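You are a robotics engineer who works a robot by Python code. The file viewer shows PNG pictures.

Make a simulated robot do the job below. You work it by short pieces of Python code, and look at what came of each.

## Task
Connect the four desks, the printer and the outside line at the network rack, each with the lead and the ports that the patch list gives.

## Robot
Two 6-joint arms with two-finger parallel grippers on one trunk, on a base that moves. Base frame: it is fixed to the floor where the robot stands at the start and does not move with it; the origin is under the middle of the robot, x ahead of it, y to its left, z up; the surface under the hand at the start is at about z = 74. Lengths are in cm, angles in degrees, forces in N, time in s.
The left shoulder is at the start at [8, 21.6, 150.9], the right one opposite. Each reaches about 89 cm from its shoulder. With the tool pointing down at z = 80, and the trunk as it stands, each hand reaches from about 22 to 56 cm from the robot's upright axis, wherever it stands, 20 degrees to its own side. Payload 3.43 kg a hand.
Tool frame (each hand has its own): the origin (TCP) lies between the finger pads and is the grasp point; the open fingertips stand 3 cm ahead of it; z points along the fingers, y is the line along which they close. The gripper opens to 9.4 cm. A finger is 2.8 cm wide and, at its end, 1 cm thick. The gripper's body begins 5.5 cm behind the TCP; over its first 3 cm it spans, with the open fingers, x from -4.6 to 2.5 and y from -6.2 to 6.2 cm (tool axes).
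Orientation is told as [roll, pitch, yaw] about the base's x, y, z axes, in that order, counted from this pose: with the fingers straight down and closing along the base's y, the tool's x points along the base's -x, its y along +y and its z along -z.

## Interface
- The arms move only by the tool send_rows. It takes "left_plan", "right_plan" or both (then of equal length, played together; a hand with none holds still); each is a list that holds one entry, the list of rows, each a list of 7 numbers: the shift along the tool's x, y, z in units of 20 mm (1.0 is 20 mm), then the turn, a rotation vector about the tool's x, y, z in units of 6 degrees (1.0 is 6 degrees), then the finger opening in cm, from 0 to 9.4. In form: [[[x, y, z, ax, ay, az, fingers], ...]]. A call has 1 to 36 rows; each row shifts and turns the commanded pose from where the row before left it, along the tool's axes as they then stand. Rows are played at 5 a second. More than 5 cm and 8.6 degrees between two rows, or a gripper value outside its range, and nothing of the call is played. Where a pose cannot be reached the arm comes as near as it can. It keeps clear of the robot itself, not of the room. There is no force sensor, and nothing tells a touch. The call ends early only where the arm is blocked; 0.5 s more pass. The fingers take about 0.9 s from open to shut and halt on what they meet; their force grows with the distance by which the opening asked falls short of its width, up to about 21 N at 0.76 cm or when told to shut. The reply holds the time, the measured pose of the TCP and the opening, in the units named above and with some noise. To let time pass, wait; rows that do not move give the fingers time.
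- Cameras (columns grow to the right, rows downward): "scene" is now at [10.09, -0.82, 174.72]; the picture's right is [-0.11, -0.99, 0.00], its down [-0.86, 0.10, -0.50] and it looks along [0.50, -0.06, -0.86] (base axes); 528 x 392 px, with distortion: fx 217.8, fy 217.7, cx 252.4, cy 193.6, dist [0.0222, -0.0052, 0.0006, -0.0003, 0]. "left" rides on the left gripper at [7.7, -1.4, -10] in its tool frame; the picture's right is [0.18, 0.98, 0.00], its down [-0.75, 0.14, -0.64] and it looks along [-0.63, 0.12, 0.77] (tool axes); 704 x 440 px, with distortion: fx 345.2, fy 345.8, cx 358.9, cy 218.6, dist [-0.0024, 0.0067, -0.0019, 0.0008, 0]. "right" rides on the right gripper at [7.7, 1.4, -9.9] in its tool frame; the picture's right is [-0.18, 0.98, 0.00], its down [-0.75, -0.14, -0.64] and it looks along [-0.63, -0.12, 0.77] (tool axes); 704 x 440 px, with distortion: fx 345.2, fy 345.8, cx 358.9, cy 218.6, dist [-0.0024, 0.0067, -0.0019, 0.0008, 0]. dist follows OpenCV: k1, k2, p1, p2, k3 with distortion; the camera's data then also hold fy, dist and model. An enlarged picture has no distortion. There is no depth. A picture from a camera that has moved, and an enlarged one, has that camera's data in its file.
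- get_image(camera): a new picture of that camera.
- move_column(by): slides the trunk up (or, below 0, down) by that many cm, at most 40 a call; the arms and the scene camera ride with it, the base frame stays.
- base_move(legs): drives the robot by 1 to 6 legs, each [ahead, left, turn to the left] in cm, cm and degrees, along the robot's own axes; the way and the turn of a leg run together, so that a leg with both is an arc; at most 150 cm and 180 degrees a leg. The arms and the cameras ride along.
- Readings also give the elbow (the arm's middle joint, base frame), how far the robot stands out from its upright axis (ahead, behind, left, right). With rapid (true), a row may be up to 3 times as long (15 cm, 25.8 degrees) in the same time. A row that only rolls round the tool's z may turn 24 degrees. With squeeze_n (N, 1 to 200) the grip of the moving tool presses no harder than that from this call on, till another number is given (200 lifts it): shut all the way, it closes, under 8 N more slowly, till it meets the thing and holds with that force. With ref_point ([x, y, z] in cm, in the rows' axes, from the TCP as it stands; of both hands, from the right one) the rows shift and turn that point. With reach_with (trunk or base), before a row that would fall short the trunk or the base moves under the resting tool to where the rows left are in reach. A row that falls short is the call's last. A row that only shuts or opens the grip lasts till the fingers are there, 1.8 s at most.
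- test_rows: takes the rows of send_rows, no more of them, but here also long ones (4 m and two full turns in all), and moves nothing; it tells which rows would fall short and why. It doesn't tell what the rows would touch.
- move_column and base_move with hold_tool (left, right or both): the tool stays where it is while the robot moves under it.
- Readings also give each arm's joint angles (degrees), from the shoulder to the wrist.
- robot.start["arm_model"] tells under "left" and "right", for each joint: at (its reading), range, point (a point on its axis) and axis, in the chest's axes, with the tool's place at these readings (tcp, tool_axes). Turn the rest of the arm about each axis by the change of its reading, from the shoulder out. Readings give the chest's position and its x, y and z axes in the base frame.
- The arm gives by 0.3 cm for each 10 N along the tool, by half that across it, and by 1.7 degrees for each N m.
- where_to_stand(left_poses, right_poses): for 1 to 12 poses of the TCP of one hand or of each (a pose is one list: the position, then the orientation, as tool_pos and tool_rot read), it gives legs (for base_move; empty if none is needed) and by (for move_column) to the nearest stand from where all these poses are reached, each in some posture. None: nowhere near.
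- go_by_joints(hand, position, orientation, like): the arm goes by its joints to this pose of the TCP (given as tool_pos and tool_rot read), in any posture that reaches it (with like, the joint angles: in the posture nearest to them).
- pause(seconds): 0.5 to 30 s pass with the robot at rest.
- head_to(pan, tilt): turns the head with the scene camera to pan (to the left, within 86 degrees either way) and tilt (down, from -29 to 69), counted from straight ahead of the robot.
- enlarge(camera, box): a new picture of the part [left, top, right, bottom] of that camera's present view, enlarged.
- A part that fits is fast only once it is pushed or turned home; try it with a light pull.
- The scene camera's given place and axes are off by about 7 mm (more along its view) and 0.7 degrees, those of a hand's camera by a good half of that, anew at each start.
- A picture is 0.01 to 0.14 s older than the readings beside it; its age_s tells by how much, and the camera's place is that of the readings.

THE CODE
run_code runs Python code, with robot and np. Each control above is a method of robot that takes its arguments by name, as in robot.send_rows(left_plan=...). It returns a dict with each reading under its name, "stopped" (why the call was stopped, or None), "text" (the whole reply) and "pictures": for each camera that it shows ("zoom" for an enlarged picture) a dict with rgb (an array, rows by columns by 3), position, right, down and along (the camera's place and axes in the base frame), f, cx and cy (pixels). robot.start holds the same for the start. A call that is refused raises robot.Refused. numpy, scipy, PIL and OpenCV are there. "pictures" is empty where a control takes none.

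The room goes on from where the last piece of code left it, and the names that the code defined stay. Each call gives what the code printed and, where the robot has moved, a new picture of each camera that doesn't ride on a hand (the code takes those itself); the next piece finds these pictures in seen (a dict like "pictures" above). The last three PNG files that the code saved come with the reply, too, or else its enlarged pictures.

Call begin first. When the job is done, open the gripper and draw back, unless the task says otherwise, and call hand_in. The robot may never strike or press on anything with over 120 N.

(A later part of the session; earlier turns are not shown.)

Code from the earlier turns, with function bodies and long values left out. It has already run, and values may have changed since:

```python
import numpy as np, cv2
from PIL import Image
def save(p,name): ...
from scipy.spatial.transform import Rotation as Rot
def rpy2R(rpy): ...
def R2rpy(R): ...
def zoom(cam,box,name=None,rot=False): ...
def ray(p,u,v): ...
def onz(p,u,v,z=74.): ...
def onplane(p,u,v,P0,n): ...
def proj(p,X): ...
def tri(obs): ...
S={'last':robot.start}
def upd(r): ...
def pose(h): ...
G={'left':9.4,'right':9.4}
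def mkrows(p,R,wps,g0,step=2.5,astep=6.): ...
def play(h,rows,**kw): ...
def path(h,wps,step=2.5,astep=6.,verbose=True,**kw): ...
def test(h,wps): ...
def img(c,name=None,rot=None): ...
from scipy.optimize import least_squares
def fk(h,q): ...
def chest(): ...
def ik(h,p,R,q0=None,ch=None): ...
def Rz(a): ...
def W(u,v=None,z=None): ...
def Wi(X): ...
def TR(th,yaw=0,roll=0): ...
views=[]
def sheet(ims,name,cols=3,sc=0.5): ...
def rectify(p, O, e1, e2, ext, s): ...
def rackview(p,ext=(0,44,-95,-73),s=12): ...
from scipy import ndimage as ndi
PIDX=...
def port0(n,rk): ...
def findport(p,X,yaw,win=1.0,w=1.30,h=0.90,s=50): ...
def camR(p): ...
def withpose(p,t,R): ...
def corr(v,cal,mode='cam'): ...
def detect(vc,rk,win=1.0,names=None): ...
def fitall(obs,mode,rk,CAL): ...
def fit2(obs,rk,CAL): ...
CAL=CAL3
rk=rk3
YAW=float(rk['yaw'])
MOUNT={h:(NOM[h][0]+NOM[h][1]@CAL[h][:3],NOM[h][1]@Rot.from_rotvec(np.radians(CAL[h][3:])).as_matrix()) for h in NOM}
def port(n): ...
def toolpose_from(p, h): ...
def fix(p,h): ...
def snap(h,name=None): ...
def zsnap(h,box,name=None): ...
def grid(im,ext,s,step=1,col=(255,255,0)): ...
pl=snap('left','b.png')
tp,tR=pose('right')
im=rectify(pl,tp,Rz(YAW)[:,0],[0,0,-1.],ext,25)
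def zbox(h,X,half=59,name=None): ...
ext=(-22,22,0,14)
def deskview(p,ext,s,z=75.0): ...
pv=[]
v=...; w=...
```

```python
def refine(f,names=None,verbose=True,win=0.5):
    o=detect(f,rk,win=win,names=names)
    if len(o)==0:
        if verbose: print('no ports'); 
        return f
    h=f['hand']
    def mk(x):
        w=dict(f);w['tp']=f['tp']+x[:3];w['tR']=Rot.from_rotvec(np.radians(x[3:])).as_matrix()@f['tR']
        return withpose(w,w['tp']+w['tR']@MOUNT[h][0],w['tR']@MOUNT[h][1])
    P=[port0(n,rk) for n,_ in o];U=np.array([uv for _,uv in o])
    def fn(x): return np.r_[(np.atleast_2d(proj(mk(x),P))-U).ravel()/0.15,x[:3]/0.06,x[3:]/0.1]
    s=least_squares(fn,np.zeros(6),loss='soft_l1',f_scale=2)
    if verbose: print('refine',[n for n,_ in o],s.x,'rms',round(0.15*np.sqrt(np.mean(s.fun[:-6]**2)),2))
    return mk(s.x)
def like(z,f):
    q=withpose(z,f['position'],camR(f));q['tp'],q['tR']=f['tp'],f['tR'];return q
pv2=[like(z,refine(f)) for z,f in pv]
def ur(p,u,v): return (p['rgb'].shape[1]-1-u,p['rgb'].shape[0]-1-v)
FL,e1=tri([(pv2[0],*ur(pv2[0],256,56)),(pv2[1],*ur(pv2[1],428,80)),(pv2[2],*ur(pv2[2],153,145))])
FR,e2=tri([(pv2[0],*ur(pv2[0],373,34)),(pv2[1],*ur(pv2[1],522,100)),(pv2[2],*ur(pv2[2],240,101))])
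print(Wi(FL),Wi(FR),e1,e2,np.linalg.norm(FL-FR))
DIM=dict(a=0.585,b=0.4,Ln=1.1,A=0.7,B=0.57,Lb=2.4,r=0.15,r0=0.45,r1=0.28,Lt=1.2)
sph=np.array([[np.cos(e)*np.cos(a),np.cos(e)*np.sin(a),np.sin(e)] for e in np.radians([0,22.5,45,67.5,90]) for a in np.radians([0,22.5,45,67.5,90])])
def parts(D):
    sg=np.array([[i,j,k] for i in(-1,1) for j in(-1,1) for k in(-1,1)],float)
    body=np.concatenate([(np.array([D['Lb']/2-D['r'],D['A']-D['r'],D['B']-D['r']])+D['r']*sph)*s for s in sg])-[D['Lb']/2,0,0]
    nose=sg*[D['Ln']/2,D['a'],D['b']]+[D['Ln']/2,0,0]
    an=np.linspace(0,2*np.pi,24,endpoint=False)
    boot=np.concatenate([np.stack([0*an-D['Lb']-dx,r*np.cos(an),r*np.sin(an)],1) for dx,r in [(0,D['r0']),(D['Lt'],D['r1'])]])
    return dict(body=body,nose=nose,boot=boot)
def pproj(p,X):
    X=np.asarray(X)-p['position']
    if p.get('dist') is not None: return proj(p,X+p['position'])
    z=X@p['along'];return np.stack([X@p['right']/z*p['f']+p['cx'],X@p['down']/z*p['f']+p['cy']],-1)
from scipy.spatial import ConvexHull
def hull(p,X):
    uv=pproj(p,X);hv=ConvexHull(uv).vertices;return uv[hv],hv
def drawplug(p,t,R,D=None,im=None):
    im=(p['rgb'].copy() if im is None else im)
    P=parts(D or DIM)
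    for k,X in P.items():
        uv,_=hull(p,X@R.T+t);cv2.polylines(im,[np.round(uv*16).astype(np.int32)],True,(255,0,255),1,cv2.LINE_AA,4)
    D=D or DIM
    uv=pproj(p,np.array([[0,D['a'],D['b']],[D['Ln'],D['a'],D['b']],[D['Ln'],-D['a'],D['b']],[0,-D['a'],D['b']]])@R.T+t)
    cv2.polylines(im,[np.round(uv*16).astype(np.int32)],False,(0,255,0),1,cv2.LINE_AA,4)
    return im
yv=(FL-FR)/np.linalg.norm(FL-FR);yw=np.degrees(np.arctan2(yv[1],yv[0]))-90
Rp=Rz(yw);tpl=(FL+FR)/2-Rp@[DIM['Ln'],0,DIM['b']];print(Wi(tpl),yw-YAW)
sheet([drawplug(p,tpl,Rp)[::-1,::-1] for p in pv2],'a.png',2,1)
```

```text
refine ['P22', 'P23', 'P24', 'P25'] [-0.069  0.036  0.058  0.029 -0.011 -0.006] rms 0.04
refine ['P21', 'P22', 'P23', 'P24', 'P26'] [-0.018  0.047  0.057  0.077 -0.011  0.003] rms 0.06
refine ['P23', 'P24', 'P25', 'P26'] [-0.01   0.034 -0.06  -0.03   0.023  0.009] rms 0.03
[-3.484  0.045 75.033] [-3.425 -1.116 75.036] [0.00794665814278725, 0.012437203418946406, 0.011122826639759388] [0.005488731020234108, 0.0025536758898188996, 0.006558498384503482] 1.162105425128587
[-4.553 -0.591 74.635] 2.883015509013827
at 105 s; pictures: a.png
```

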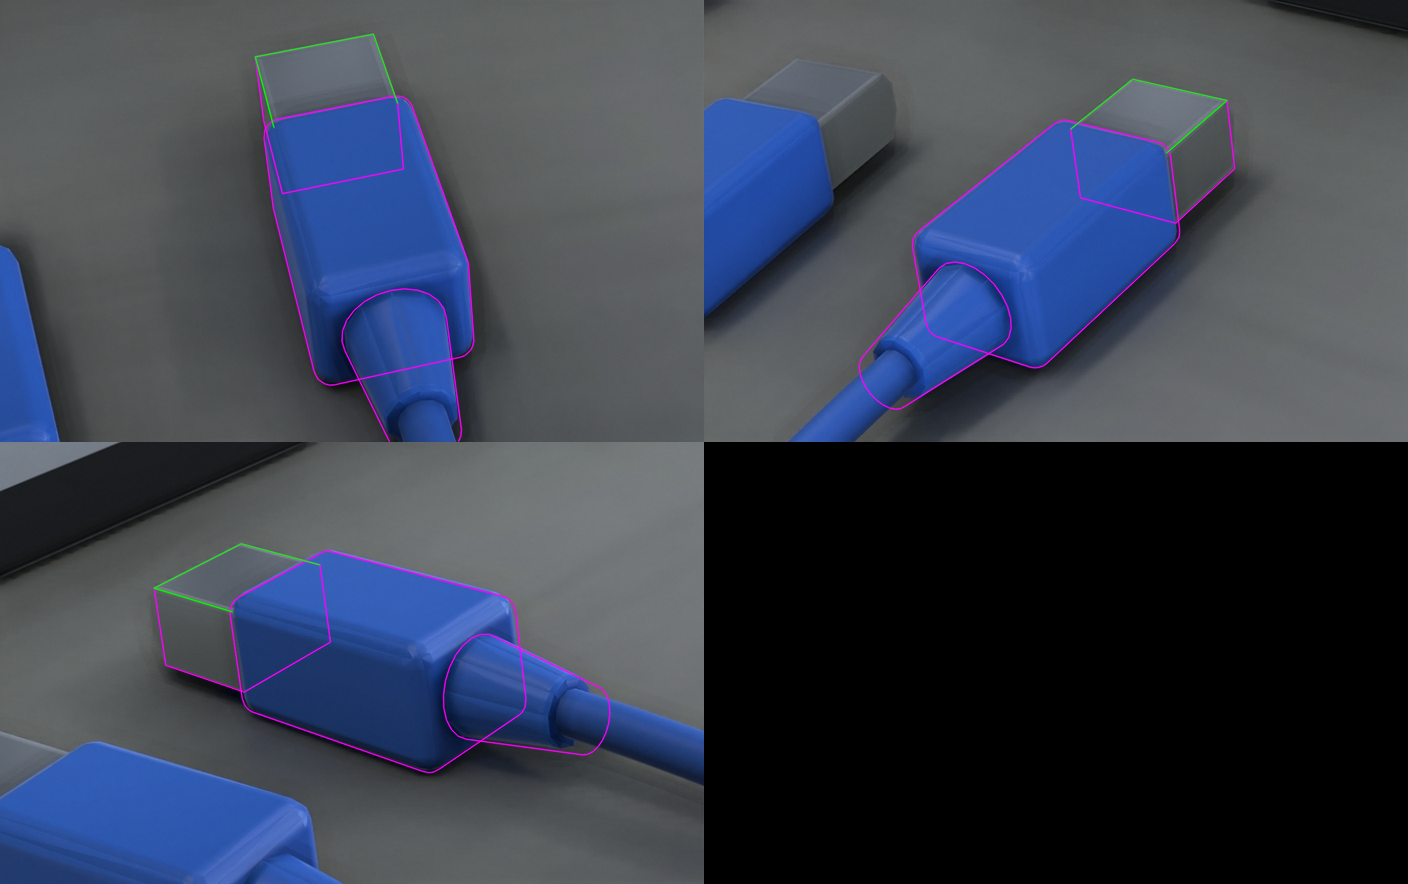

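```python
CH=dict(blue=[-.5,-.5,1],yellow=[.5,.5,-1],red=[1,-.5,-.5],green=[-.5,1,-.5])
DIM['Lt']=1.0
def inside(poly,pts,m=0):
    c=poly.astype(np.float32).reshape(-1,1,2)
    return np.array([cv2.pointPolygonTest(c,(float(x),float(y)),True)>-m for x,y in pts])
def fingerboxes(p,g):
    out=[]
    for s in (1,-1):
        X=np.array([[x,s*y,z] for x in(-1.45,1.5) for y in(g/2,g/2+1.05) for z in(-4,3.0)]);out.append((s,X))
    return out
def occluded(p,Xw,g,m=0.04):
    # does the ray from the camera to the points pass through a finger
    o=p['tR'].T@(p['position']-p['tp']);Xl=(Xw-p['tp'])@p['tR'];d=Xl-o;occ=np.zeros(len(Xl),bool)
    for s in(1,-1):
        lo=np.array([-1.45-m,(g/2-m) if s>0 else -(g/2+1.1),-6]);hi=np.array([1.5+m,(g/2+1.1) if s>0 else -(g/2-m),3.0+m])
        with np.errstate(all='ignore'):
            t1=(lo-o)/d;t2=(hi-o)/d
        tn=np.minimum(t1,t2).max(1);tf=np.maximum(t1,t2).min(1)
        occ|=(tn<tf)&(tn<1.0)
    return occ
def samples(p,t,R,D,g=None,sp=7):
    P=parts(D);H={k:hull(p,X@R.T+t) for k,X in P.items()};out=[]
    for k in('body','boot'):
        uv,hv=H[k];n=len(uv);seg=np.linalg.norm(np.roll(uv,-1,0)-uv,axis=1);cum=np.r_[0,np.cumsum(seg)]
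        for s in np.arange(sp/2,cum[-1],sp):
            i=np.searchsorted(cum,s)-1;a=(s-cum[i])/seg[i];j=(i+1)%n
            q=uv[i]*(1-a)+uv[j]*a;d=(uv[j]-uv[i])/seg[i];nn=np.array([d[1],-d[0]])
            if np.dot(nn,q-uv.mean(0))<0:nn=-nn
            X=P[k][hv[i]]*(1-a)+P[k][hv[j]]*a
            if k=='boot' and X[0]<-D['Lb']-D['Lt']+0.03: continue
            if inside(H['boot' if k=='body' else 'body'][0],[q],4)[0]: continue
            out.append((k,hv[i],hv[j],a,q,nn,X))
    N=P['nose']
    def ni(i,j,k): return (i>0)*4+(j>0)*2+(k>0)
    cen=pproj(p,(np.array([[D['Ln']/2,0,D['b']]])@R.T+t))[0]
    for i,j in[(ni(1,1,1),ni(1,-1,1)),(ni(1,1,1),ni(-1,1,1)),(ni(1,-1,1),ni(-1,-1,1))]:
        L=np.linalg.norm(np.diff(pproj(p,N[[i,j]]@R.T+t),axis=0));d=np.diff(pproj(p,N[[i,j]]@R.T+t),axis=0)[0]/L
        for a in np.arange(sp,L-sp/2,sp*.7)/L:
            X=N[i]*(1-a)+N[j]*a;q=pproj(p,X[None]@R.T+t)[0];nn=np.array([d[1],-d[0]])
            if np.dot(nn,q-cen)<0:nn=-nn
            if inside(H['body'][0],[q],5)[0]: continue
            out.append(('nose',i,j,a,q,nn,X))
    hh,ww=p['rgb'].shape[:2]
    out=[o for o in out if 3<o[4][0]<ww-4 and 3<o[4][1]<hh-4]
    if g is not None and out:
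        oc=occluded(p,np.array([o[6] for o in out])@R.T+t,g);out=[o for o,c in zip(out,oc) if not c]
    return out
def edges(p,sm,col,rng):
    key='_'+col
    if key not in p:
        im=p['rgb'].astype(float);c=im@np.array(CH[col]);p[key]=(ndi.gaussian_filter(c/np.sqrt(im.mean(2)+20)*10,1.0),ndi.gaussian_filter(im,(1,1,0)))
    c,im=p[key];res=[];s=np.arange(-rng,rng+.01,.5)
    for o in sm:
        q,nn=o[4],o[5];tt=np.array([-nn[1],nn[0]])
        pts=q+s[:,None,None]*nn+np.array([-2,0,2])[None,:,None]*tt
        co=[pts[...,1],pts[...,0]]
        if o[0]=='nose':
            pr=np.stack([ndi.map_coordinates(im[...,k],co,order=1,mode='nearest').mean(1) for k in range(3)],1)
            gr=np.linalg.norm(np.gradient(pr,axis=0),axis=1)*2/1.73;th=1.0
        else:
            gr=-np.gradient(ndi.map_coordinates(c,co,order=1,mode='nearest').mean(1))*2;th=4
        k=int(np.argmax(gr*np.exp(-.5*(s/rng)**2)))
        if gr[k]>th and 0<k<len(s)-1:
            dd=gr[k-1]-2*gr[k]+gr[k+1];off=np.clip(.5*(gr[k-1]-gr[k+1])/dd,-1,1) if dd<0 else 0
            res.append((o,q+nn*(s[k]+off*.5)))
    return res
def fitplug(ps_,t,R,col,g=None,sig=(1,1,1,20,20,20),dims=(),D=None,rngs=(25,14,8,5,4),prior=None,verbose=True):
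    D=dict(D or DIM);t0,R0_=prior or (t,R);sig=np.array(sig,float)
    x=np.r_[R0_.T@(t-t0),np.degrees(Rot.from_matrix(R0_.T@R).as_rotvec()),[D[k] for k in dims]]
    def un(x):
        E=dict(D);E.update(zip(dims,x[6:]));return t0+R0_@x[:3],R0_@Rot.from_rotvec(np.radians(x[3:6])).as_matrix(),E
    for rng in rngs:
        t,R,E=un(x);M=[edges(p,samples(p,t,R,E,g),col,rng) for p in ps_]
        def f(x):
            t,R,E=un(x);P=parts(E) if dims else P0;res=[]
            for p,m in zip(ps_,M):
                if not m: continue
                X=np.array([P[o[0]][o[1]]*(1-o[3])+P[o[0]][o[2]]*o[3] for o,_ in m])
                w=np.array([{'body':1,'boot':.4,'nose':.7}[o[0]] for o,_ in m])
                res.append(w*((pproj(p,X@R.T+t)-np.array([q for _,q in m]))*np.array([o[5] for o,_ in m])).sum(1))
            return np.r_[np.concatenate(res),3*x[:6]/sig]
        P0=parts(E)
        s=least_squares(f,x,loss='cauchy',f_scale=max(1,rng/5));x=s.x
    t,R,E=un(x)
    info=dict(n=sum(map(len,M)),med=float(np.median(np.abs(s.fun[:-6]))),M=M,x=x,D=E)
    if verbose: print('fit n',info['n'],'med',round(info['med'],2),'dx',x)
    return t,R,info
def showfit(p,t,R,m=None,D=None):
    im=drawplug(p,t,R,D)
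    for o,q in m or []: cv2.circle(im,(int(round(q[0])),int(round(q[1]))),1,(255,255,255),-1)
    return im[::-1,::-1]
t,R,info=fitplug(pv2,tpl,Rp,'blue',dims=('a','b','Ln','A','B','Lb','r','r0','r1'),rngs=(10,6,4,4))
print(Wi(t),Rot.from_matrix(Rz(-YAW)@R).as_euler('xyz',degrees=True),info['D'])
sheet([showfit(p,t,R,m,info['D']) for p,m in zip(pv2,info['M'])],'a.png',2,1)
```

```text
fit n 484 med 0.37 dx [-0.006  0.001  0.013  0.038 -0.073  0.245  0.585  0.393  1.105  0.703  0.599  2.401  0.217  0.451  0.294]
[-4.56  -0.591 74.647] [ 0.037 -0.073  3.128] {'a': np.float64(0.5850126620867562), 'b': np.float64(0.39277067750684064), 'Ln': np.float64(1.1054724948253087), 'A': np.float64(0.7031203336702727), 'B': np.float64(0.5992561192443671), 'Lb': np.float64(2.401218244670416), 'r': np.float64(0.2173958522704237), 'r0': np.float64(0.45142467140646064), 'r1': np.float64(0.2944501774880264), 'Lt': 1.0}
at 105 s; pictures: a.png
```

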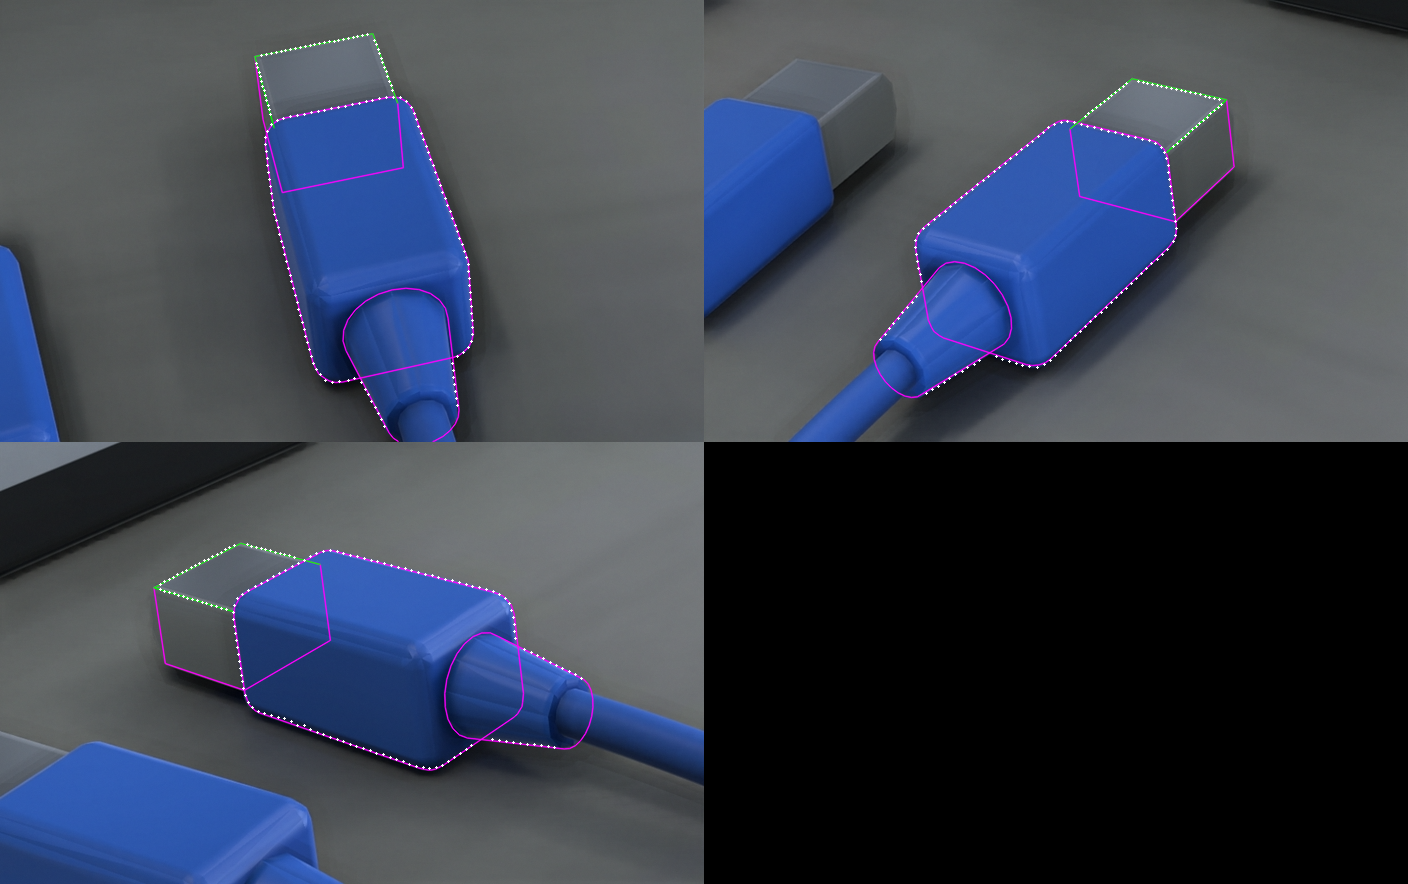

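```python
DIM=dict(a=0.585,b=0.395,Ln=1.105,A=0.70,B=0.60,Lb=2.4,r=0.21,r0=0.45,r1=0.295,Lt=1.0);ZD=74.045
r=path('right',[(W(-14,-4,88),TR(30)),(W(-22,-38,94),TR(35))])
r=path('left',[(W(-25,50,94),TR(35,20))])
sc=img('scene')
# calibrate the scene camera on the rack ports
pz=zoom('scene',[200,135,320,225]);pz['rgb']=np.asarray(pz['rgb']).astype(np.uint8)
Image.fromarray(rectify(pz,W(0,0,0),-Rz(YAW)[:,1],[0,0,-1.],(-24,24,-98,-72),20)).save('b.png')
ext=(-66,46,-2,38)
Image.fromarray(grid(deskview(sc,ext,10,74.6),ext,10,5)).save('a.png')
```

```text
right at [ 60.64 -63.36  93.96] [  0.4 -34.8   7.5] err [-0.028  0.061 -0.04 ] ang 0.41 g 9.38 t 110.0
left at [46.03 23.44 93.98] [  0.  -35.   27.6] err [-0.037  0.029 -0.02 ] ang 0.01 g 9.4 t 112.4
at 112 s; pictures: scene, b.png, a.png
```

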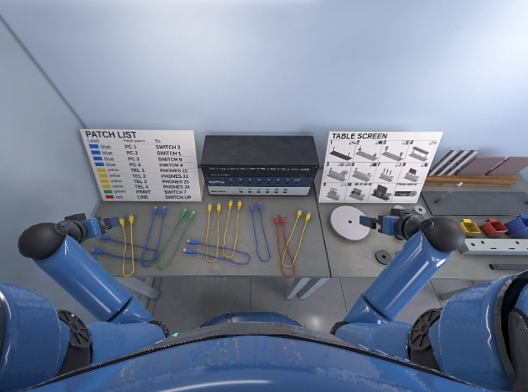

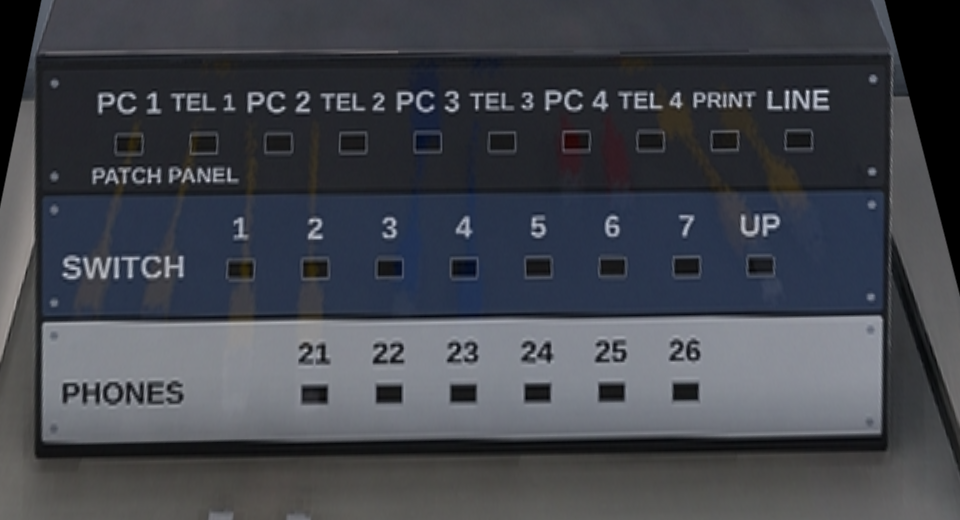

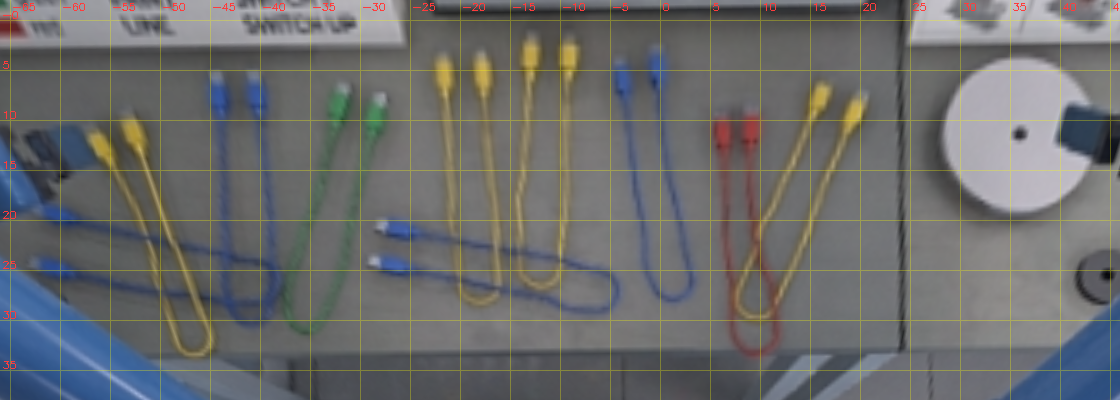

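```python
def path(h,wps,step=2.5,astep=6.,verbose=True,cur=None,settle=0,**kw):
    p,R=cur if cur is not None else pose(h)
    rows,g=mkrows(np.array(p,float),R,wps,G[h],step,astep)
    rows+=[[0,0,0,0,0,0,g]]*settle
    r=play(h,rows,**kw)
    p2,R2=pose(h)
    if 'out of reach' in r['text'] or 'blocked' in r['text']: print([l for l in r['text'].split('\n') if 'reach' in l or 'block' in l])
    if verbose: print(h,'at',Wi(p2),'err',Rz(-YAW)@(p2-np.array(wps[-1][0])),'ang',round(np.degrees(Rot.from_matrix(R2.T@wps[-1][1]).magnitude()),2),'g',r[h+'_grip_width'],'t',r['time_s'])
    return r
# scene calibration
oo=[]
for n in PIDX:
    Y,w_,h_,q,d=findport(pz,port0(n,rk)+Rz(YAW)@[0,0.8,-0.6],YAW,win=.8,w=1.25,h=.85)
    if q>.2: oo.append((n,proj(pz,Y)))
def sfix(p,x):
    p=dict(p);p['rgb']=np.asarray(p['rgb']).astype(np.uint8);R=camR(p)
    return withpose(p,np.array(p['position'])+R@x[:3],R@Rot.from_rotvec(np.radians(x[3:])).as_matrix())
s=least_squares(lambda x:np.r_[(proj(sfix(pz,x),[port0(n,rk) for n,_ in oo])-np.array([u for _,u in oo])).ravel()/.2,x/.7],np.zeros(6),loss='soft_l1')
SC=s.x;print(len(oo),SC,np.std(s.fun[:-6])*.2)
def deskmap(name='map.png',ext=(-66,40,-2,36),s=11,z=74.6,step=5):
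    f=sfix(img('scene'),SC);out=deskview(f,ext,s,z)
    n=int(np.ceil((ext[1]-ext[0])/40));w=(ext[1]-ext[0])/n
    for i in range(n):
        a0=ext[0]+i*w;C=[W(-b,-a,z) for a in(a0-1,a0+w+1) for b in ext[2:]];uv=proj(f,C)
        lo=np.maximum(uv.min(0)-2,0);hi=np.minimum(uv.max(0)+2,[527,391])
        p=sfix(zoom('scene',[*lo,*hi]),SC);t=deskview(p,ext,s,z);c0=int(i*w*s);c1=int((i+1)*w*s)+1
        m=t[:,c0:c1].sum(2)>0;out[:,c0:c1][m]=t[:,c0:c1][m]
    out=out.copy();ov=out.copy()
    for a in np.arange(np.ceil(ext[0]/step)*step,ext[1],step):
        x=int(round((a-ext[0])*s-.5));cv2.line(ov,(x,0),(x,out.shape[0]),(255,255,255),1)
        for k in(out,ov):cv2.putText(k,'%g'%(-a+0),(x+2,out.shape[0]-4),0,.38,(255,120,255),1)
    for a in np.arange(np.ceil(ext[2]/step)*step,ext[3],step):
        y=int(round((a-ext[2])*s-.5));cv2.line(ov,(0,y),(out.shape[1],y),(255,255,255),1)
        for k in(out,ov):cv2.putText(k,'%g'%(-a+0),(2,y-2),0,.38,(255,120,255),1)
    Image.fromarray(cv2.addWeighted(out,.85,ov,.15,0)).save(name)
deskmap()
r=path('right',[(W(-14,-10,90),TR(25)),(W(-6,2,86),TR(23),1.4)],settle=1)
f=refine(snap('right'));
for d in [(0,-.6,0),(1,0,0),(1,0,0),(-2,0,0),(0,.1,0),(0,0,.1),(0,0,-.1),(0,-.1,0),(0,-.03,0),(.5,0,0)]:
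    tg=(f['tp']+Rz(YAW)@np.array(d),f['tR'])
    path('right',[tg],cur=(f['tp'],f['tR']),verbose=False,settle=1)
    f2=refine(snap('right'),verbose=False);print(d,Rz(-YAW)@(f2['tp']-tg[0]),np.degrees(Rot.from_matrix(Rz(-YAW)@f2['tR']@tg[1].T@Rz(YAW)).as_rotvec()));f=f2
```

```text
3 [ 0.236  0.162 -1.519 -0.144  0.311  0.179] 3.6229783290609747
right at [-5.867  2.031 85.85 ] err [ 0.133  0.031 -0.15 ] ang 0.4 g 1.38 t 116.6
refine ['S1', 'S2', 'S6', 'S7', 'UP', 'P21', 'P24', 'P25', 'P26'] [ 0.028 -0.027 -0.037  0.024 -0.038 -0.018] rms 0.03
(0, -0.6, 0) [0.068 0.004 0.044] [ 0.072 -0.004  0.   ]
(1, 0, 0) [-0.026 -0.057 -0.049] [-0.057  0.028 -0.012]
(1, 0, 0) [-0.09   0.055  0.002] [-0.011  0.017  0.035]
(-2, 0, 0) [-0.046  0.121  0.056] [ 0.008 -0.105 -0.005]
(0, 0.1, 0) [-0.016 -0.001 -0.042] [-0.01   0.066 -0.005]
(0, 0, 0.1) [0.055 0.026 0.073] [-0.005  0.119 -0.072]
(0, 0, -0.1) [ 0.015 -0.104 -0.039] [ 0.031 -0.126  0.072]
(0, -0.1, 0) [-0.011  0.104 -0.006] [-0.013  0.001  0.001]
(0, -0.03, 0) [-0.065 -0.052  0.044] [-0.01   0.033 -0.028]
(0.5, 0, 0) [ 0.072  0.006 -0.018] [ 0.015 -0.013  0.02 ]
at 123 s; pictures: scene, map.png
```

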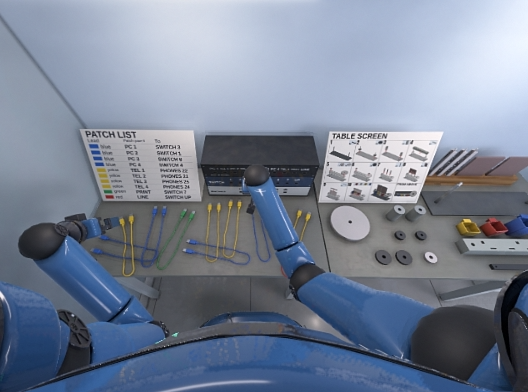

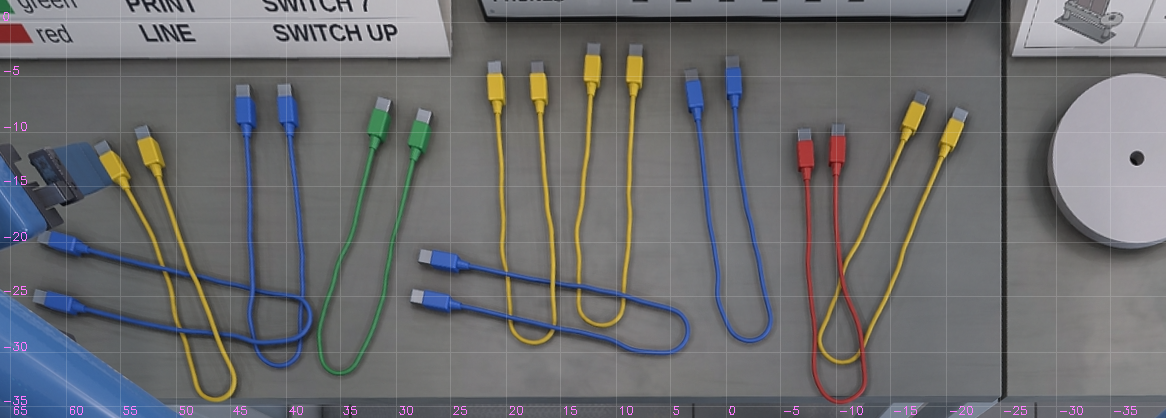

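```python
oo=[]
for n in PIDX:
    Y,w_,h_,q,d=findport(pz,port0(n,rk)+Rz(YAW)@[0,0.8,0.6],YAW,win=.8,w=1.25,h=.85)
    if q>.2: oo.append((n,proj(pz,Y)))
s=least_squares(lambda x:np.r_[(proj(sfix(pz,x),[port0(n,rk) for n,_ in oo])-np.array([u for _,u in oo])).ravel()/.2,x/.7],np.zeros(6),loss='soft_l1')
SC=s.x;print(len(oo),SC,np.std(s.fun[:-6])*.2)
ZP=ZD+0.6;TH=23.
def PR(yaw): return Rz(YAW+yaw)
def gpose(t,R,th=TH,back=0.25,clr=0.12):
    # tool pose that holds a plug at (t,R): finger's front corner 'back' behind the shoulder, lowest corner clr above the underside
    Rt=rpy2R([0,-th,0]);fc=Rt@[-1.4,0,3];lc=Rt@[1.4,0,3]
    return t+R@np.array([-back-fc[0],0,-0.6+clr-lc[2]]),R@Rt
def pyaw(R): return Rot.from_matrix(Rz(-YAW)@R).as_euler('xyz',degrees=True)
def coarse(f,t,R,col,g=None,dxy=1.4,dyaw=18):
    sm=[o for o in samples(f,t,R,DIM,None,sp=2) if o[0]!='nose']
    X=np.array([o[6] for o in sm]);N=np.array([o[5] for o in sm])
    im=f['rgb'].astype(float);c=ndi.gaussian_filter((im@np.array(CH[col]))/np.sqrt(im.mean(2)+20)*10,1.2)
    best=(-1e9,);g1=np.arange(-dxy,dxy+.01,.07)
    off=np.array([[a,b,0] for a in g1 for b in g1]);cen=np.array([-1.5,0,0])
    for yw in np.arange(-dyaw,dyaw+.1,3):
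        R2=Rz(yw)@R;t2=t+R@cen-R2@cen
        P=(X@R2.T+t2)[None]+off[:,None]
        Q=P-f['position'];z=Q@f['along'];uv=np.stack([Q@f['right']/z*f['f']+f['cx'],Q@f['down']/z*f['f']+f['cy']],-1)
        a=uv-2*N;b=uv+2*N
        d=ndi.map_coordinates(c,[a[...,1],a[...,0]],order=1)-ndi.map_coordinates(c,[b[...,1],b[...,0]],order=1)
        sc=np.clip(d,-40,40).mean(1);k=sc.argmax()
        if sc[k]>best[0]:best=(sc[k],t2+off[k],R2)
    return best
def zoomat(h,f,X,half=62):
    uv=proj(f,X);hw=half;hh=half*440/704
    cx=np.clip(uv[0],hw+1,703-hw);cy=np.clip(uv[1],hh+1,439-hh)
    p=dict(zoom(h,[round(cx-hw),round(cy-hh),round(cx+hw),round(cy+hh)]));p['rgb']=np.asarray(p['rgb']).astype(np.uint8);p['hand']=h
    return like(p,f)
def duo(f,im,name):
    a=np.ascontiguousarray(f['rgb'][::-1,::-1]);b=cv2.resize(np.ascontiguousarray(im),(704,440));o=np.hstack([a,b])
    Image.fromarray(cv2.resize(o,None,fx=.8,fy=.8,interpolation=cv2.INTER_AREA)).save(name)
PL={}
def locate(h,t,R,col,name='loc.png',docoarse=True,sig=(1,1,.05,1,1,20),g=None,**kw):
    f=refine(snap(h),verbose=False)
    if docoarse:
        sc,t,R=coarse(f,t,R,col,**kw);print('coarse',round(sc,1),Wi(t),pyaw(R))
    z=zoomat(h,f,t+R@[-1.0,0,0.1],half=72)
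    t,R,info=fitplug([z],t,R,col,g=g,sig=sig,rngs=(20,10,5,4),verbose=False)
    print('plug',Wi(t),pyaw(R),'n',info['n'],'med',round(info['med'],2))
    duo(f,showfit(z,t,R,info['M'][0]),name)
    PL[h]=dict(t=t,R=R,col=col,f=f);return t,R
def hover(h,u,v,yaw,col,via=(),up=2.5,op=3.0,th=TH,z=None,**kw):
    t=W(u,v,z or ZP);R=PR(yaw);p,Rt=gpose(t,R,th)
    wps=list(via)+[(p+[0,0,up+2],Rt,op),(p+[0,0,up],Rt,op)]
    tx=test(h,wps)
    if 'every row' not in tx: print(tx);raise RuntimeError('reach')
    path(h,wps,settle=1);return locate(h,t,R,col,**kw)
t,R=hover('right',-10.5,-10,0,'red')
```

```text
24 [-0.276 -0.282 -1.424 -0.456  0.632  0.333] 0.18157727587909855
right at [-13.165 -10.182  80.14 ] err [ 0.046 -0.182  0.166] ang 0.32 g 3.0 t 124.6
Traceback (most recent call last):
  File "code26", line 53, in hover
    path(h,wps,settle=1);return locate(h,t,R,col,**kw)
                                ~~~~~~^^^^^^^^^^^^^^^^
  File "code26", line 42, in locate
    sc,t,R=coarse(f,t,R,col,**kw);print('coarse',round(sc,1),Wi(t),pyaw(R))
           ~~~~~~^^^^^^^^^^^^^^^^
  File "code26", line 16, in coarse
    sm=[o for o in samples(f,t,R,DIM,None,sp=2) if o[0]!='nose']
                   ~~~~~~~^^^^^^^^^^^^^^^^^^^^^
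  File "code23", line 41, in samples
    if np.dot(nn,q-cen)<0:nn=-nn
       ^^^^^^^^^^^^^^^^^^
ValueError: The truth value of an array with more than one element is ambiguous. Use a.any() or a.all()
at 125 s; pictures: scene
```

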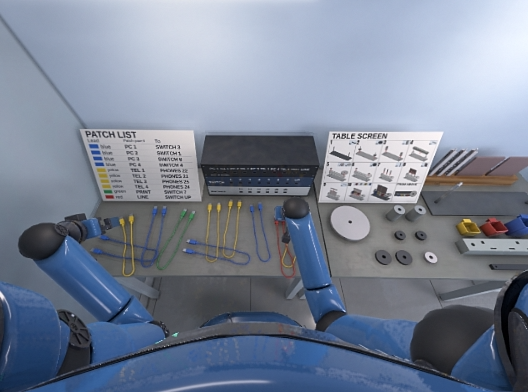

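```python
def pproj(p,X):
    X=np.asarray(X)-p['position'];z=X@p['along'];x=X@p['right']/z;y=X@p['down']/z
    if p.get('dist') is not None:
        k1,k2,p1,p2,k3=p['dist'];r2=x*x+y*y;k=1+k1*r2+k2*r2*r2
        x,y=x*k+2*p1*x*y+p2*(r2+2*x*x),y*k+p1*(r2+2*y*y)+2*p2*x*y
    return np.stack([x*p['f']+p['cx'],y*p.get('fy',p['f'])+p['cy']],-1)
t,R=locate('right',W(-10.5,-10,ZP),PR(0),'red')
```

```text
coarse 40.0 [-10.719 -10.12   74.645] [ 0.  0. -3.]
plug [-10.645 -10.1    74.601] [-0.598 -0.13  -2.436] n 157 med 0.26
at 125 s; pictures: loc.png
```

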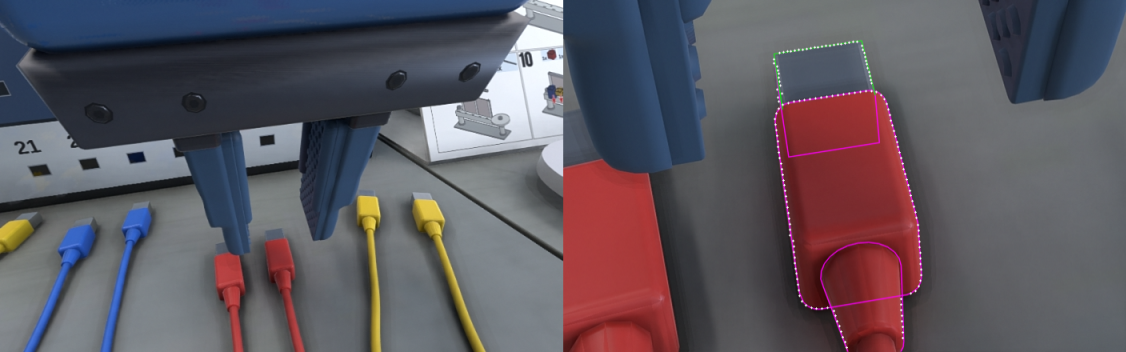

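```python
HOLD={}
def level(R): return PR(pyaw(R)[2])
def inhand(h,name='hand.png',sig=(.3,.03,.1,.7,6,.7),rngs=(20,10,5,4),ref=True):
    H=HOLD[h];f=snap(h)
    if ref: f=refine(f,verbose=False)
    t=f['tp']+f['tR']@H['t'];R=f['tR']@H['R']
    z=zoomat(h,f,t+R@[-0.6,0,0.3],half=72)
    t,R,info=fitplug([z],t,R,H['col'],g=1.36,sig=sig,rngs=rngs,verbose=False)
    print('in hand: dx',info['x'],'n',info['n'],'med',round(info['med'],2),'| plug',Wi(t),pyaw(R))
    if name: duo(f,showfit(z,t,R,info['M'][0]),name)
    return f,t,R,z,info
def sethold(h,f,t,R): HOLD[h].update(t=f['tR'].T@(t-f['tp']),R=f['tR'].T@R)
def grasp(h,op=2.2,lift=1.5,th=TH,name='hand.png',back=0.25,clr=0.12):
    P=PL[h];f=P['f'];Rl=level(P['R']);p,Rt=gpose(P['t'],Rl,th,back=back,clr=clr)
    path(h,[(p+[0,0,2.0],Rt,op),(p+[0,0,2.0],Rt,op),(p+[0,0,2.0],Rt,op),(p+[0,0,1.3],Rt,op),(p+[0,0,.5],Rt,op),(p,Rt,op)],cur=(f['tp'],f['tR']),verbose=False,settle=1)
    r=play(h,[[0,0,0,0,0,0,0.]]);r=play(h,[[0,0,0,0,0,0,0.]])
    print('grip',r[h+'_grip_width'])
    HOLD[h]=dict(col=P['col'],t=Rt.T@(P['t']-p),R=Rt.T@Rl)
    f,t,R,z,info=inhand(h,name=None,sig=(.2,.1,.06,.7,.5,.7));sethold(h,f,t,R)
    print('  rel to nominal',Rl.T@Rt@(HOLD[h]['t']-Rt.T@(P['t']-p)))
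    if lift:
        path(h,[(f['tp']+[0,0,lift],f['tR'])],cur=(f['tp'],f['tR']),step=.8,verbose=False,settle=1)
        f,t,R,z,info=inhand(h,name=name,sig=(.1,.03,.05,.5,4,.5));sethold(h,f,t,R)
    else: duo(f,showfit(z,t,R,info['M'][0]),name)
grasp('right',op=2.0,lift=3)
```

```text
grip 0.0
in hand: dx [-0.     0.158 -0.001 -0.002  0.005  0.045] n 6 med 1.56 | plug [-10.665  -9.995  75.44 ] [ 0.062 -0.562 -2.158]
  rel to nominal [-0.     0.158 -0.001]
in hand: dx [ 0.     0.047 -0.001 -0.003  0.     0.   ] n 5 med 1.72 | plug [-10.618  -9.796  77.513] [ 0.048 -0.059 -2.116]
at 128 s; pictures: scene, hand.png
```

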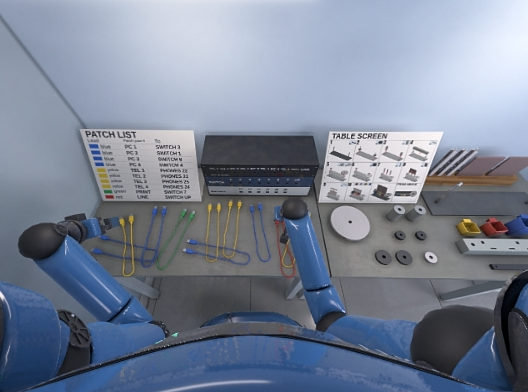

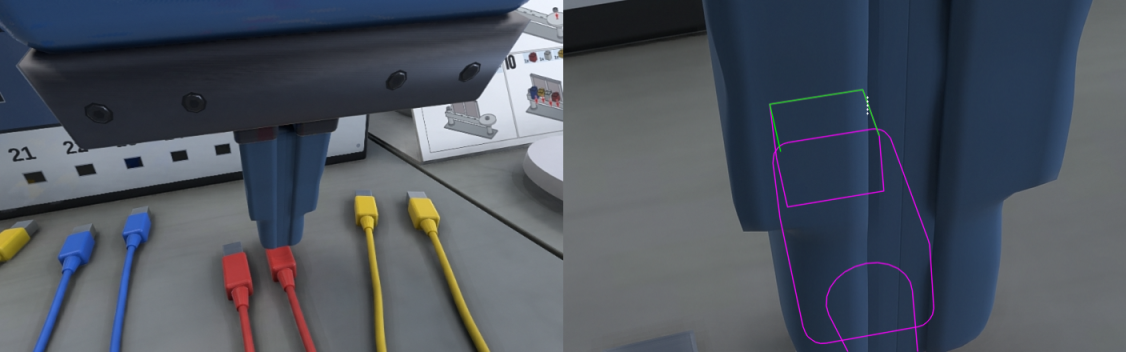

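```python
print(S['last']['text'][:600])
def toolview(z,ext,s,x=1.4): return rectify(z,z['tp']+z['tR'][:,0]*x,-z['tR'][:,1],z['tR'][:,2],ext,s)
FV={}
for h in ['right','left']:
    ims=[]
    for g in [0,2.0,6.0]:
        r=play(h,[[0,0,0,0,0,0,g]]);r=play(h,[[0,0,0,0,0,0,g]]*2)
        f=snap(h);z=zoomat(h,f,f['tp']+f['tR']@[1.4,0,1.8],half=120 if g>3 else 80);FV[h,g]=(z,r[h+'_grip_width'])
        w=4.6 if g>3 else 2.6;ext=(-w,w,-.5,3.6);ims.append(grid(toolview(z,ext,70),ext,70,.5 if g<3 else 1));print(h,g,r[h+'_grip_width'])
    Image.fromarray(np.hstack(ims)).save(h+'.png')
```

```text
time_s: 128.5
left_tool_pos: [46.04, 23.38, 94.0]
left_tool_rot: [-0.1, -35.0, 27.7]
left_grip_width: 9.4
left_joint angles: [46.1, -0.2, 0.0, 131.7, 15.1, -99.3, -20.0]
left_elbow: [20.56, -3.46, 92.73]
right_tool_pos: [65.57, -34.45, 80.31]
right_tool_rot: [0.1, -23.0, 5.4]
right_grip_width: 0.0
right_joint angles: [-14.3, 1.1, 0.0, 107.4, -6.7, -86.3, 16.4]
right_elbow: [28.64, -47.21, 92.93]
right joints allow a turn about the tool's z of: [150.0, -180.0]
trunk travel left (down, up): [-62.0, 22.0]
robot x, y, heading: [13.63, -28.84, 8.5]
stands out: [53.1, 39.4, 53.3, 35.4]
chest positio
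right 0 0.0
right 2.0 2.02
right 6.0 5.99
left 0 0.01
left 2.0 1.98
left 6.0 6.02
at 137 s; pictures: scene, right.png, left.png
```

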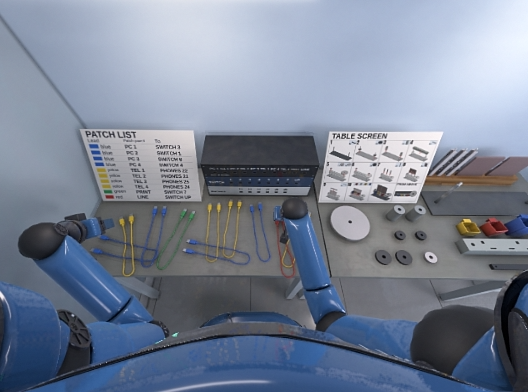

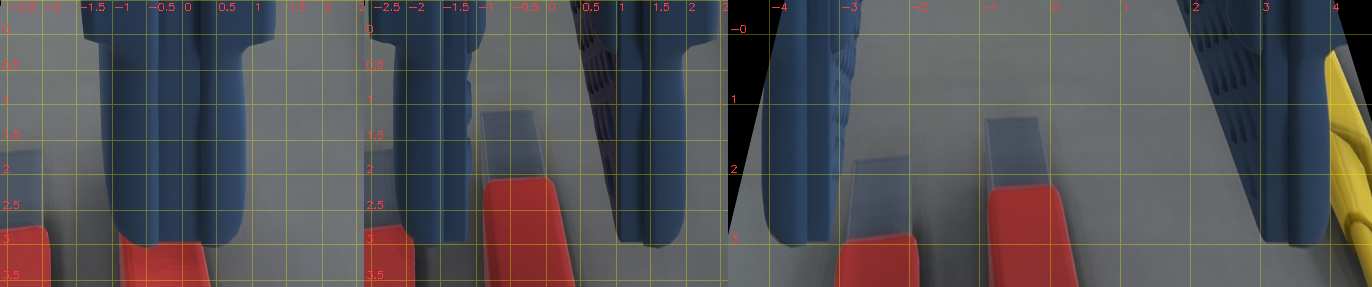

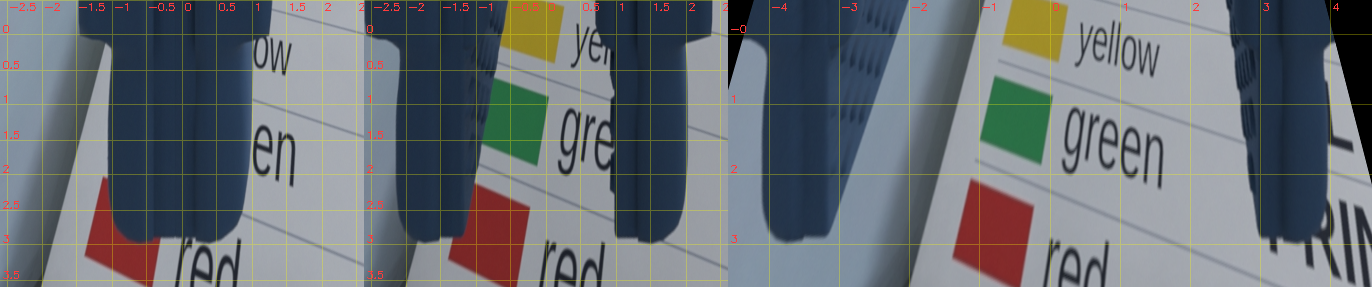

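```python
MOUNT={h:(MOUNT[h][0]-[0,{'left':.09,'right':.07}[h],0],MOUNT[h][1]) for h in MOUNT}
rk['c']=W(0,-0.08,0)[:2];A0=np.array([*rk['c'],0.])
def grasp(h,op=2.2,lift=1.5,th=TH,name='hand.png',back=0.25,clr=0.12,dy=0.):
    P=PL[h];f=P['f'];Rl=level(P['R']);p0,Rt=gpose(P['t'],Rl,th,back=back,clr=clr);p=p0+Rl[:,1]*dy
    path(h,[(p+[0,0,1.6],Rt,op)],cur=(f['tp'],f['tR']),verbose=False,settle=3)
    f=refine(snap(h),verbose=False)
    path(h,[(p+[0,0,1.2],Rt,op),(p+[0,0,.6],Rt,op),(p,Rt,op)],cur=(f['tp'],f['tR']),verbose=False,settle=1)
    f=refine(snap(h),verbose=False);e=Rl.T@(f['tp']-p);print('down err',e)
    if e[2]>0.25:
        z=zoomat(h,f,P['t']+Rl@[-1,0,0],half=80);duo(f,z['rgb'][::-1,::-1],name)
        play(h,[[*(f['tR'].T@[0,0,1.25]),0,0,0,op]]*1);raise RuntimeError('landed on something')
    r=play(h,[[0,0,0,0,0,0,0.]]);r=play(h,[[0,0,0,0,0,0,0.]])
    print('grip',r[h+'_grip_width'])
    f=refine(snap(h),verbose=False)
    tl=f['tR'].T@(P['t']-f['tp']);tl[1]=0
    HOLD[h]=dict(col=P['col'],t=tl,R=Rt.T@Rl)
    f,t,R,z,info=inhand(h,name=None,sig=(.2,.05,.06,.7,1,.7));sethold(h,f,t,R)
    print('  rel to nominal',Rl.T@Rt@(HOLD[h]['t']-Rt.T@(P['t']-p0)))
    if lift and 1.0<r[h+'_grip_width']<1.6:
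        path(h,[(f['tp']+[0,0,lift],f['tR'])],cur=(f['tp'],f['tR']),step=.8,verbose=False,settle=1)
        f,t,R,z,info=inhand(h,name=name,sig=(.1,.03,.05,.5,4,.5));sethold(h,f,t,R)
    else: duo(f,showfit(z,t,R,info['M'][0]),name)
    if not 1.0<r[h+'_grip_width']<1.6: raise RuntimeError('bad grip')
play('left',[[0,0,0,0,0,0,3.0]])
t2,R2=locate('right',W(-10.7,-7.2,ZP),PR(0),'red',g=6)
t,R=hover('right',-10.65,-10.05,-2.4,'red')
print(R.T@(t2-t),R.T@(t2+R2@[-2.4,0,0]-t))
```

```text
coarse 40.0 [-11.005  -7.371  74.645] [0. 0. 0.]
plug [-11.065  -7.322  74.636] [0.053 0.1   1.941] n 162 med 0.15
right at [-13.536 -10.012  80.01 ] err [-0.178 -0.076  0.036] ang 0.31 g 3.02 t 138.6
coarse 39.9 [-10.581 -10.059  74.645] [ 0.   0.  -2.4]
plug [-10.555  -9.959  74.632] [ 0.263  0.076 -0.171] n 149 med 0.2
[-0.517  2.636 -0.008] [-2.916  2.547 -0.007]
at 139 s; pictures: scene, loc.png
```

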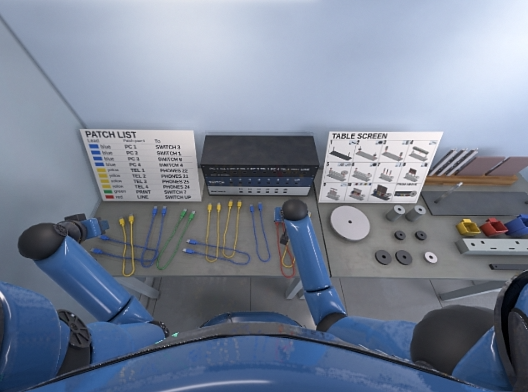

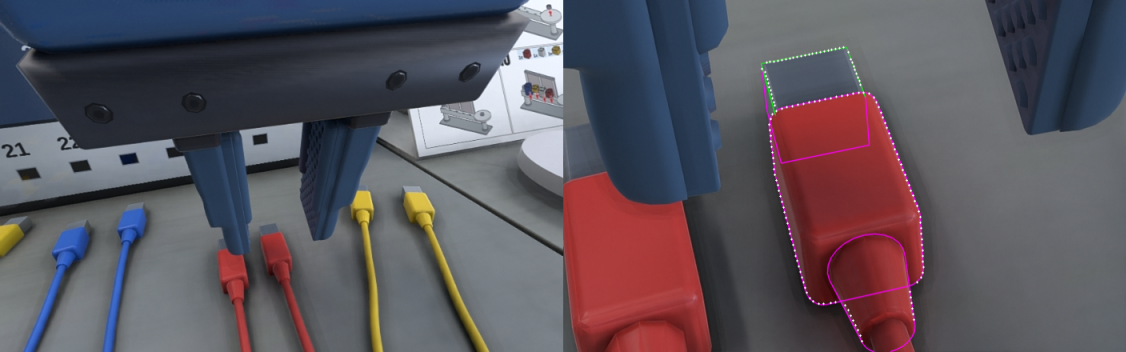

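```python
def nudge(h,dv,back=-3.13,op=2.0,dy=0.,du=0.,dyaw=0.,th=TH,clr=0.12,lift=0.15):
    P=PL[h];f=P['f'];Rl=level(P['R']);p0,Rt=gpose(P['t'],Rl,th,back=back,clr=clr);p=p0+Rl[:,1]*dy
    path(h,[(p+[0,0,1.6],Rt,op)],cur=(f['tp'],f['tR']),verbose=False,settle=3)
    f=refine(snap(h),verbose=False)
    path(h,[(p+[0,0,1.2],Rt,op),(p+[0,0,.6],Rt,op),(p,Rt,op)],cur=(f['tp'],f['tR']),verbose=False,settle=1)
    f=refine(snap(h),verbose=False);e=Rl.T@(f['tp']-p);print('down err',e)
    if e[2]>0.25:
        save(f,'a.png');play(h,[[*(f['tR'].T@[0,0,1.25]),0,0,0,op]]);raise RuntimeError('landed')
    r=play(h,[[0,0,0,0,0,0,0.]]);print('grip',r[h+'_grip_width'])
    q=p+Rl@[du,dv,0];Rq=Rz(dyaw)@Rt
    path(h,[(p+[0,0,lift],Rt),(q+[0,0,lift],Rq),(q,Rq)],cur=(f['tp'],f['tR']),step=.8,verbose=False)
    play(h,[[0,0,0,0,0,0,op]]);play(h,[[0,0,0,0,0,0,op]])
    path(h,[(q+[0,0,3],Rq)],cur=(q,Rq),step=1.5,verbose=False)
nudge('right',-1.8,dy=-0.2)
t,R=hover('right',-10.55,-11.9,0,'red')
```

```text
down err [ 0.101 -0.004  0.008]
grip 1.1
right at [-13.312 -11.737  79.96 ] err [-0.051  0.163 -0.014] ang 0.11 g 2.97 t 145.9
coarse 39.8 [-10.76  -11.951  74.645] [ 0.  0. -3.]
plug [-10.723 -11.899  74.622] [ 0.021  1.039 -2.373] n 154 med 0.19
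at 146 s; pictures: scene, loc.png
```

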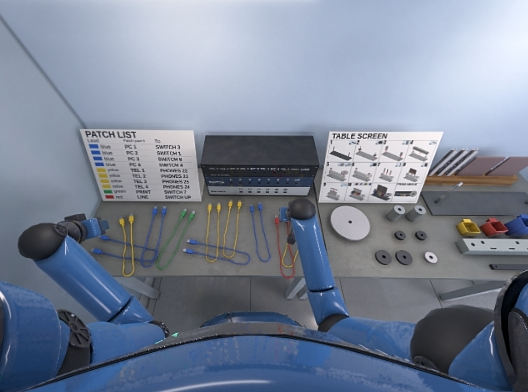

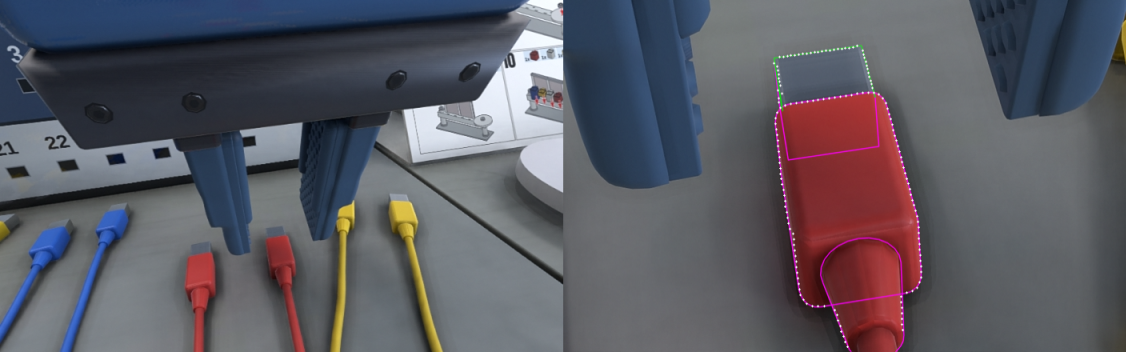

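```python
grasp('right',op=2.2,lift=3)
```

```text
down err [0.084 0.081 0.116]
grip 1.27
in hand: dx [-0.006 -0.026  0.005  0.015  0.538 -0.14 ] n 40 med 0.17 | plug [-10.726 -11.853  74.627] [-0.027  0.605 -2.83 ]
  rel to nominal [-0.106 -0.026 -0.07 ]
in hand: dx [-0.007  0.042  0.002 -0.004  0.366  0.726] n 38 med 0.18 | plug [-10.732 -11.865  77.555] [-0.051  1.079 -2.084]
at 150 s; pictures: scene, hand.png
```

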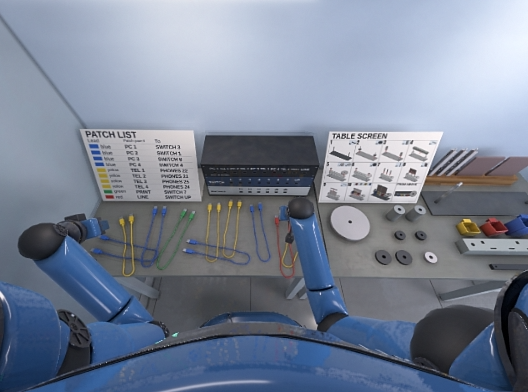

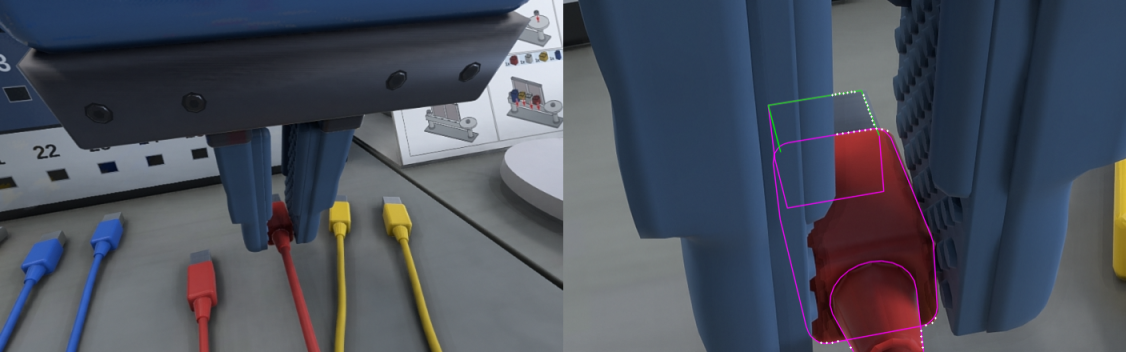

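```python
def tool4(h,t,R):
    H=HOLD[h];Rt=R@H['R'].T;return t-Rt@H['t'],Rt
def carry(h,pts,step=2.0,astep=6,verbose=True,cur=None,settle=1,**kw):
    wps=[tool4(h,W(u,v,z),PR(yw)) for u,v,z,yw in pts]
    tx=test(h,wps)
    if 'every row' not in tx: print(tx);raise RuntimeError('reach')
    return path(h,wps,step=step,astep=astep,verbose=verbose,cur=cur,settle=settle,**kw)
carry('right',[(-13,-15,84,-10)])
r=path('left',[(W(-22,30,94),TR(35,-20)),(W(-20,14,88),TR(40,-70))])
f=snap('left');z=zoomat('left',f,W(-20,-12,79),half=200);save(dict(rgb=z['rgb'][::-1,::-1]),'a.png')
```

```text
right at [-15.518 -14.359  86.67 ] err [ 0.084  0.171 -0.186] ang 0.44 g 1.27 t 151.2
left at [-20.003  14.205  87.72 ] err [-0.003  0.205 -0.28 ] ang 0.32 g 2.99 t 155.4
at 155 s; pictures: scene, a.png
```

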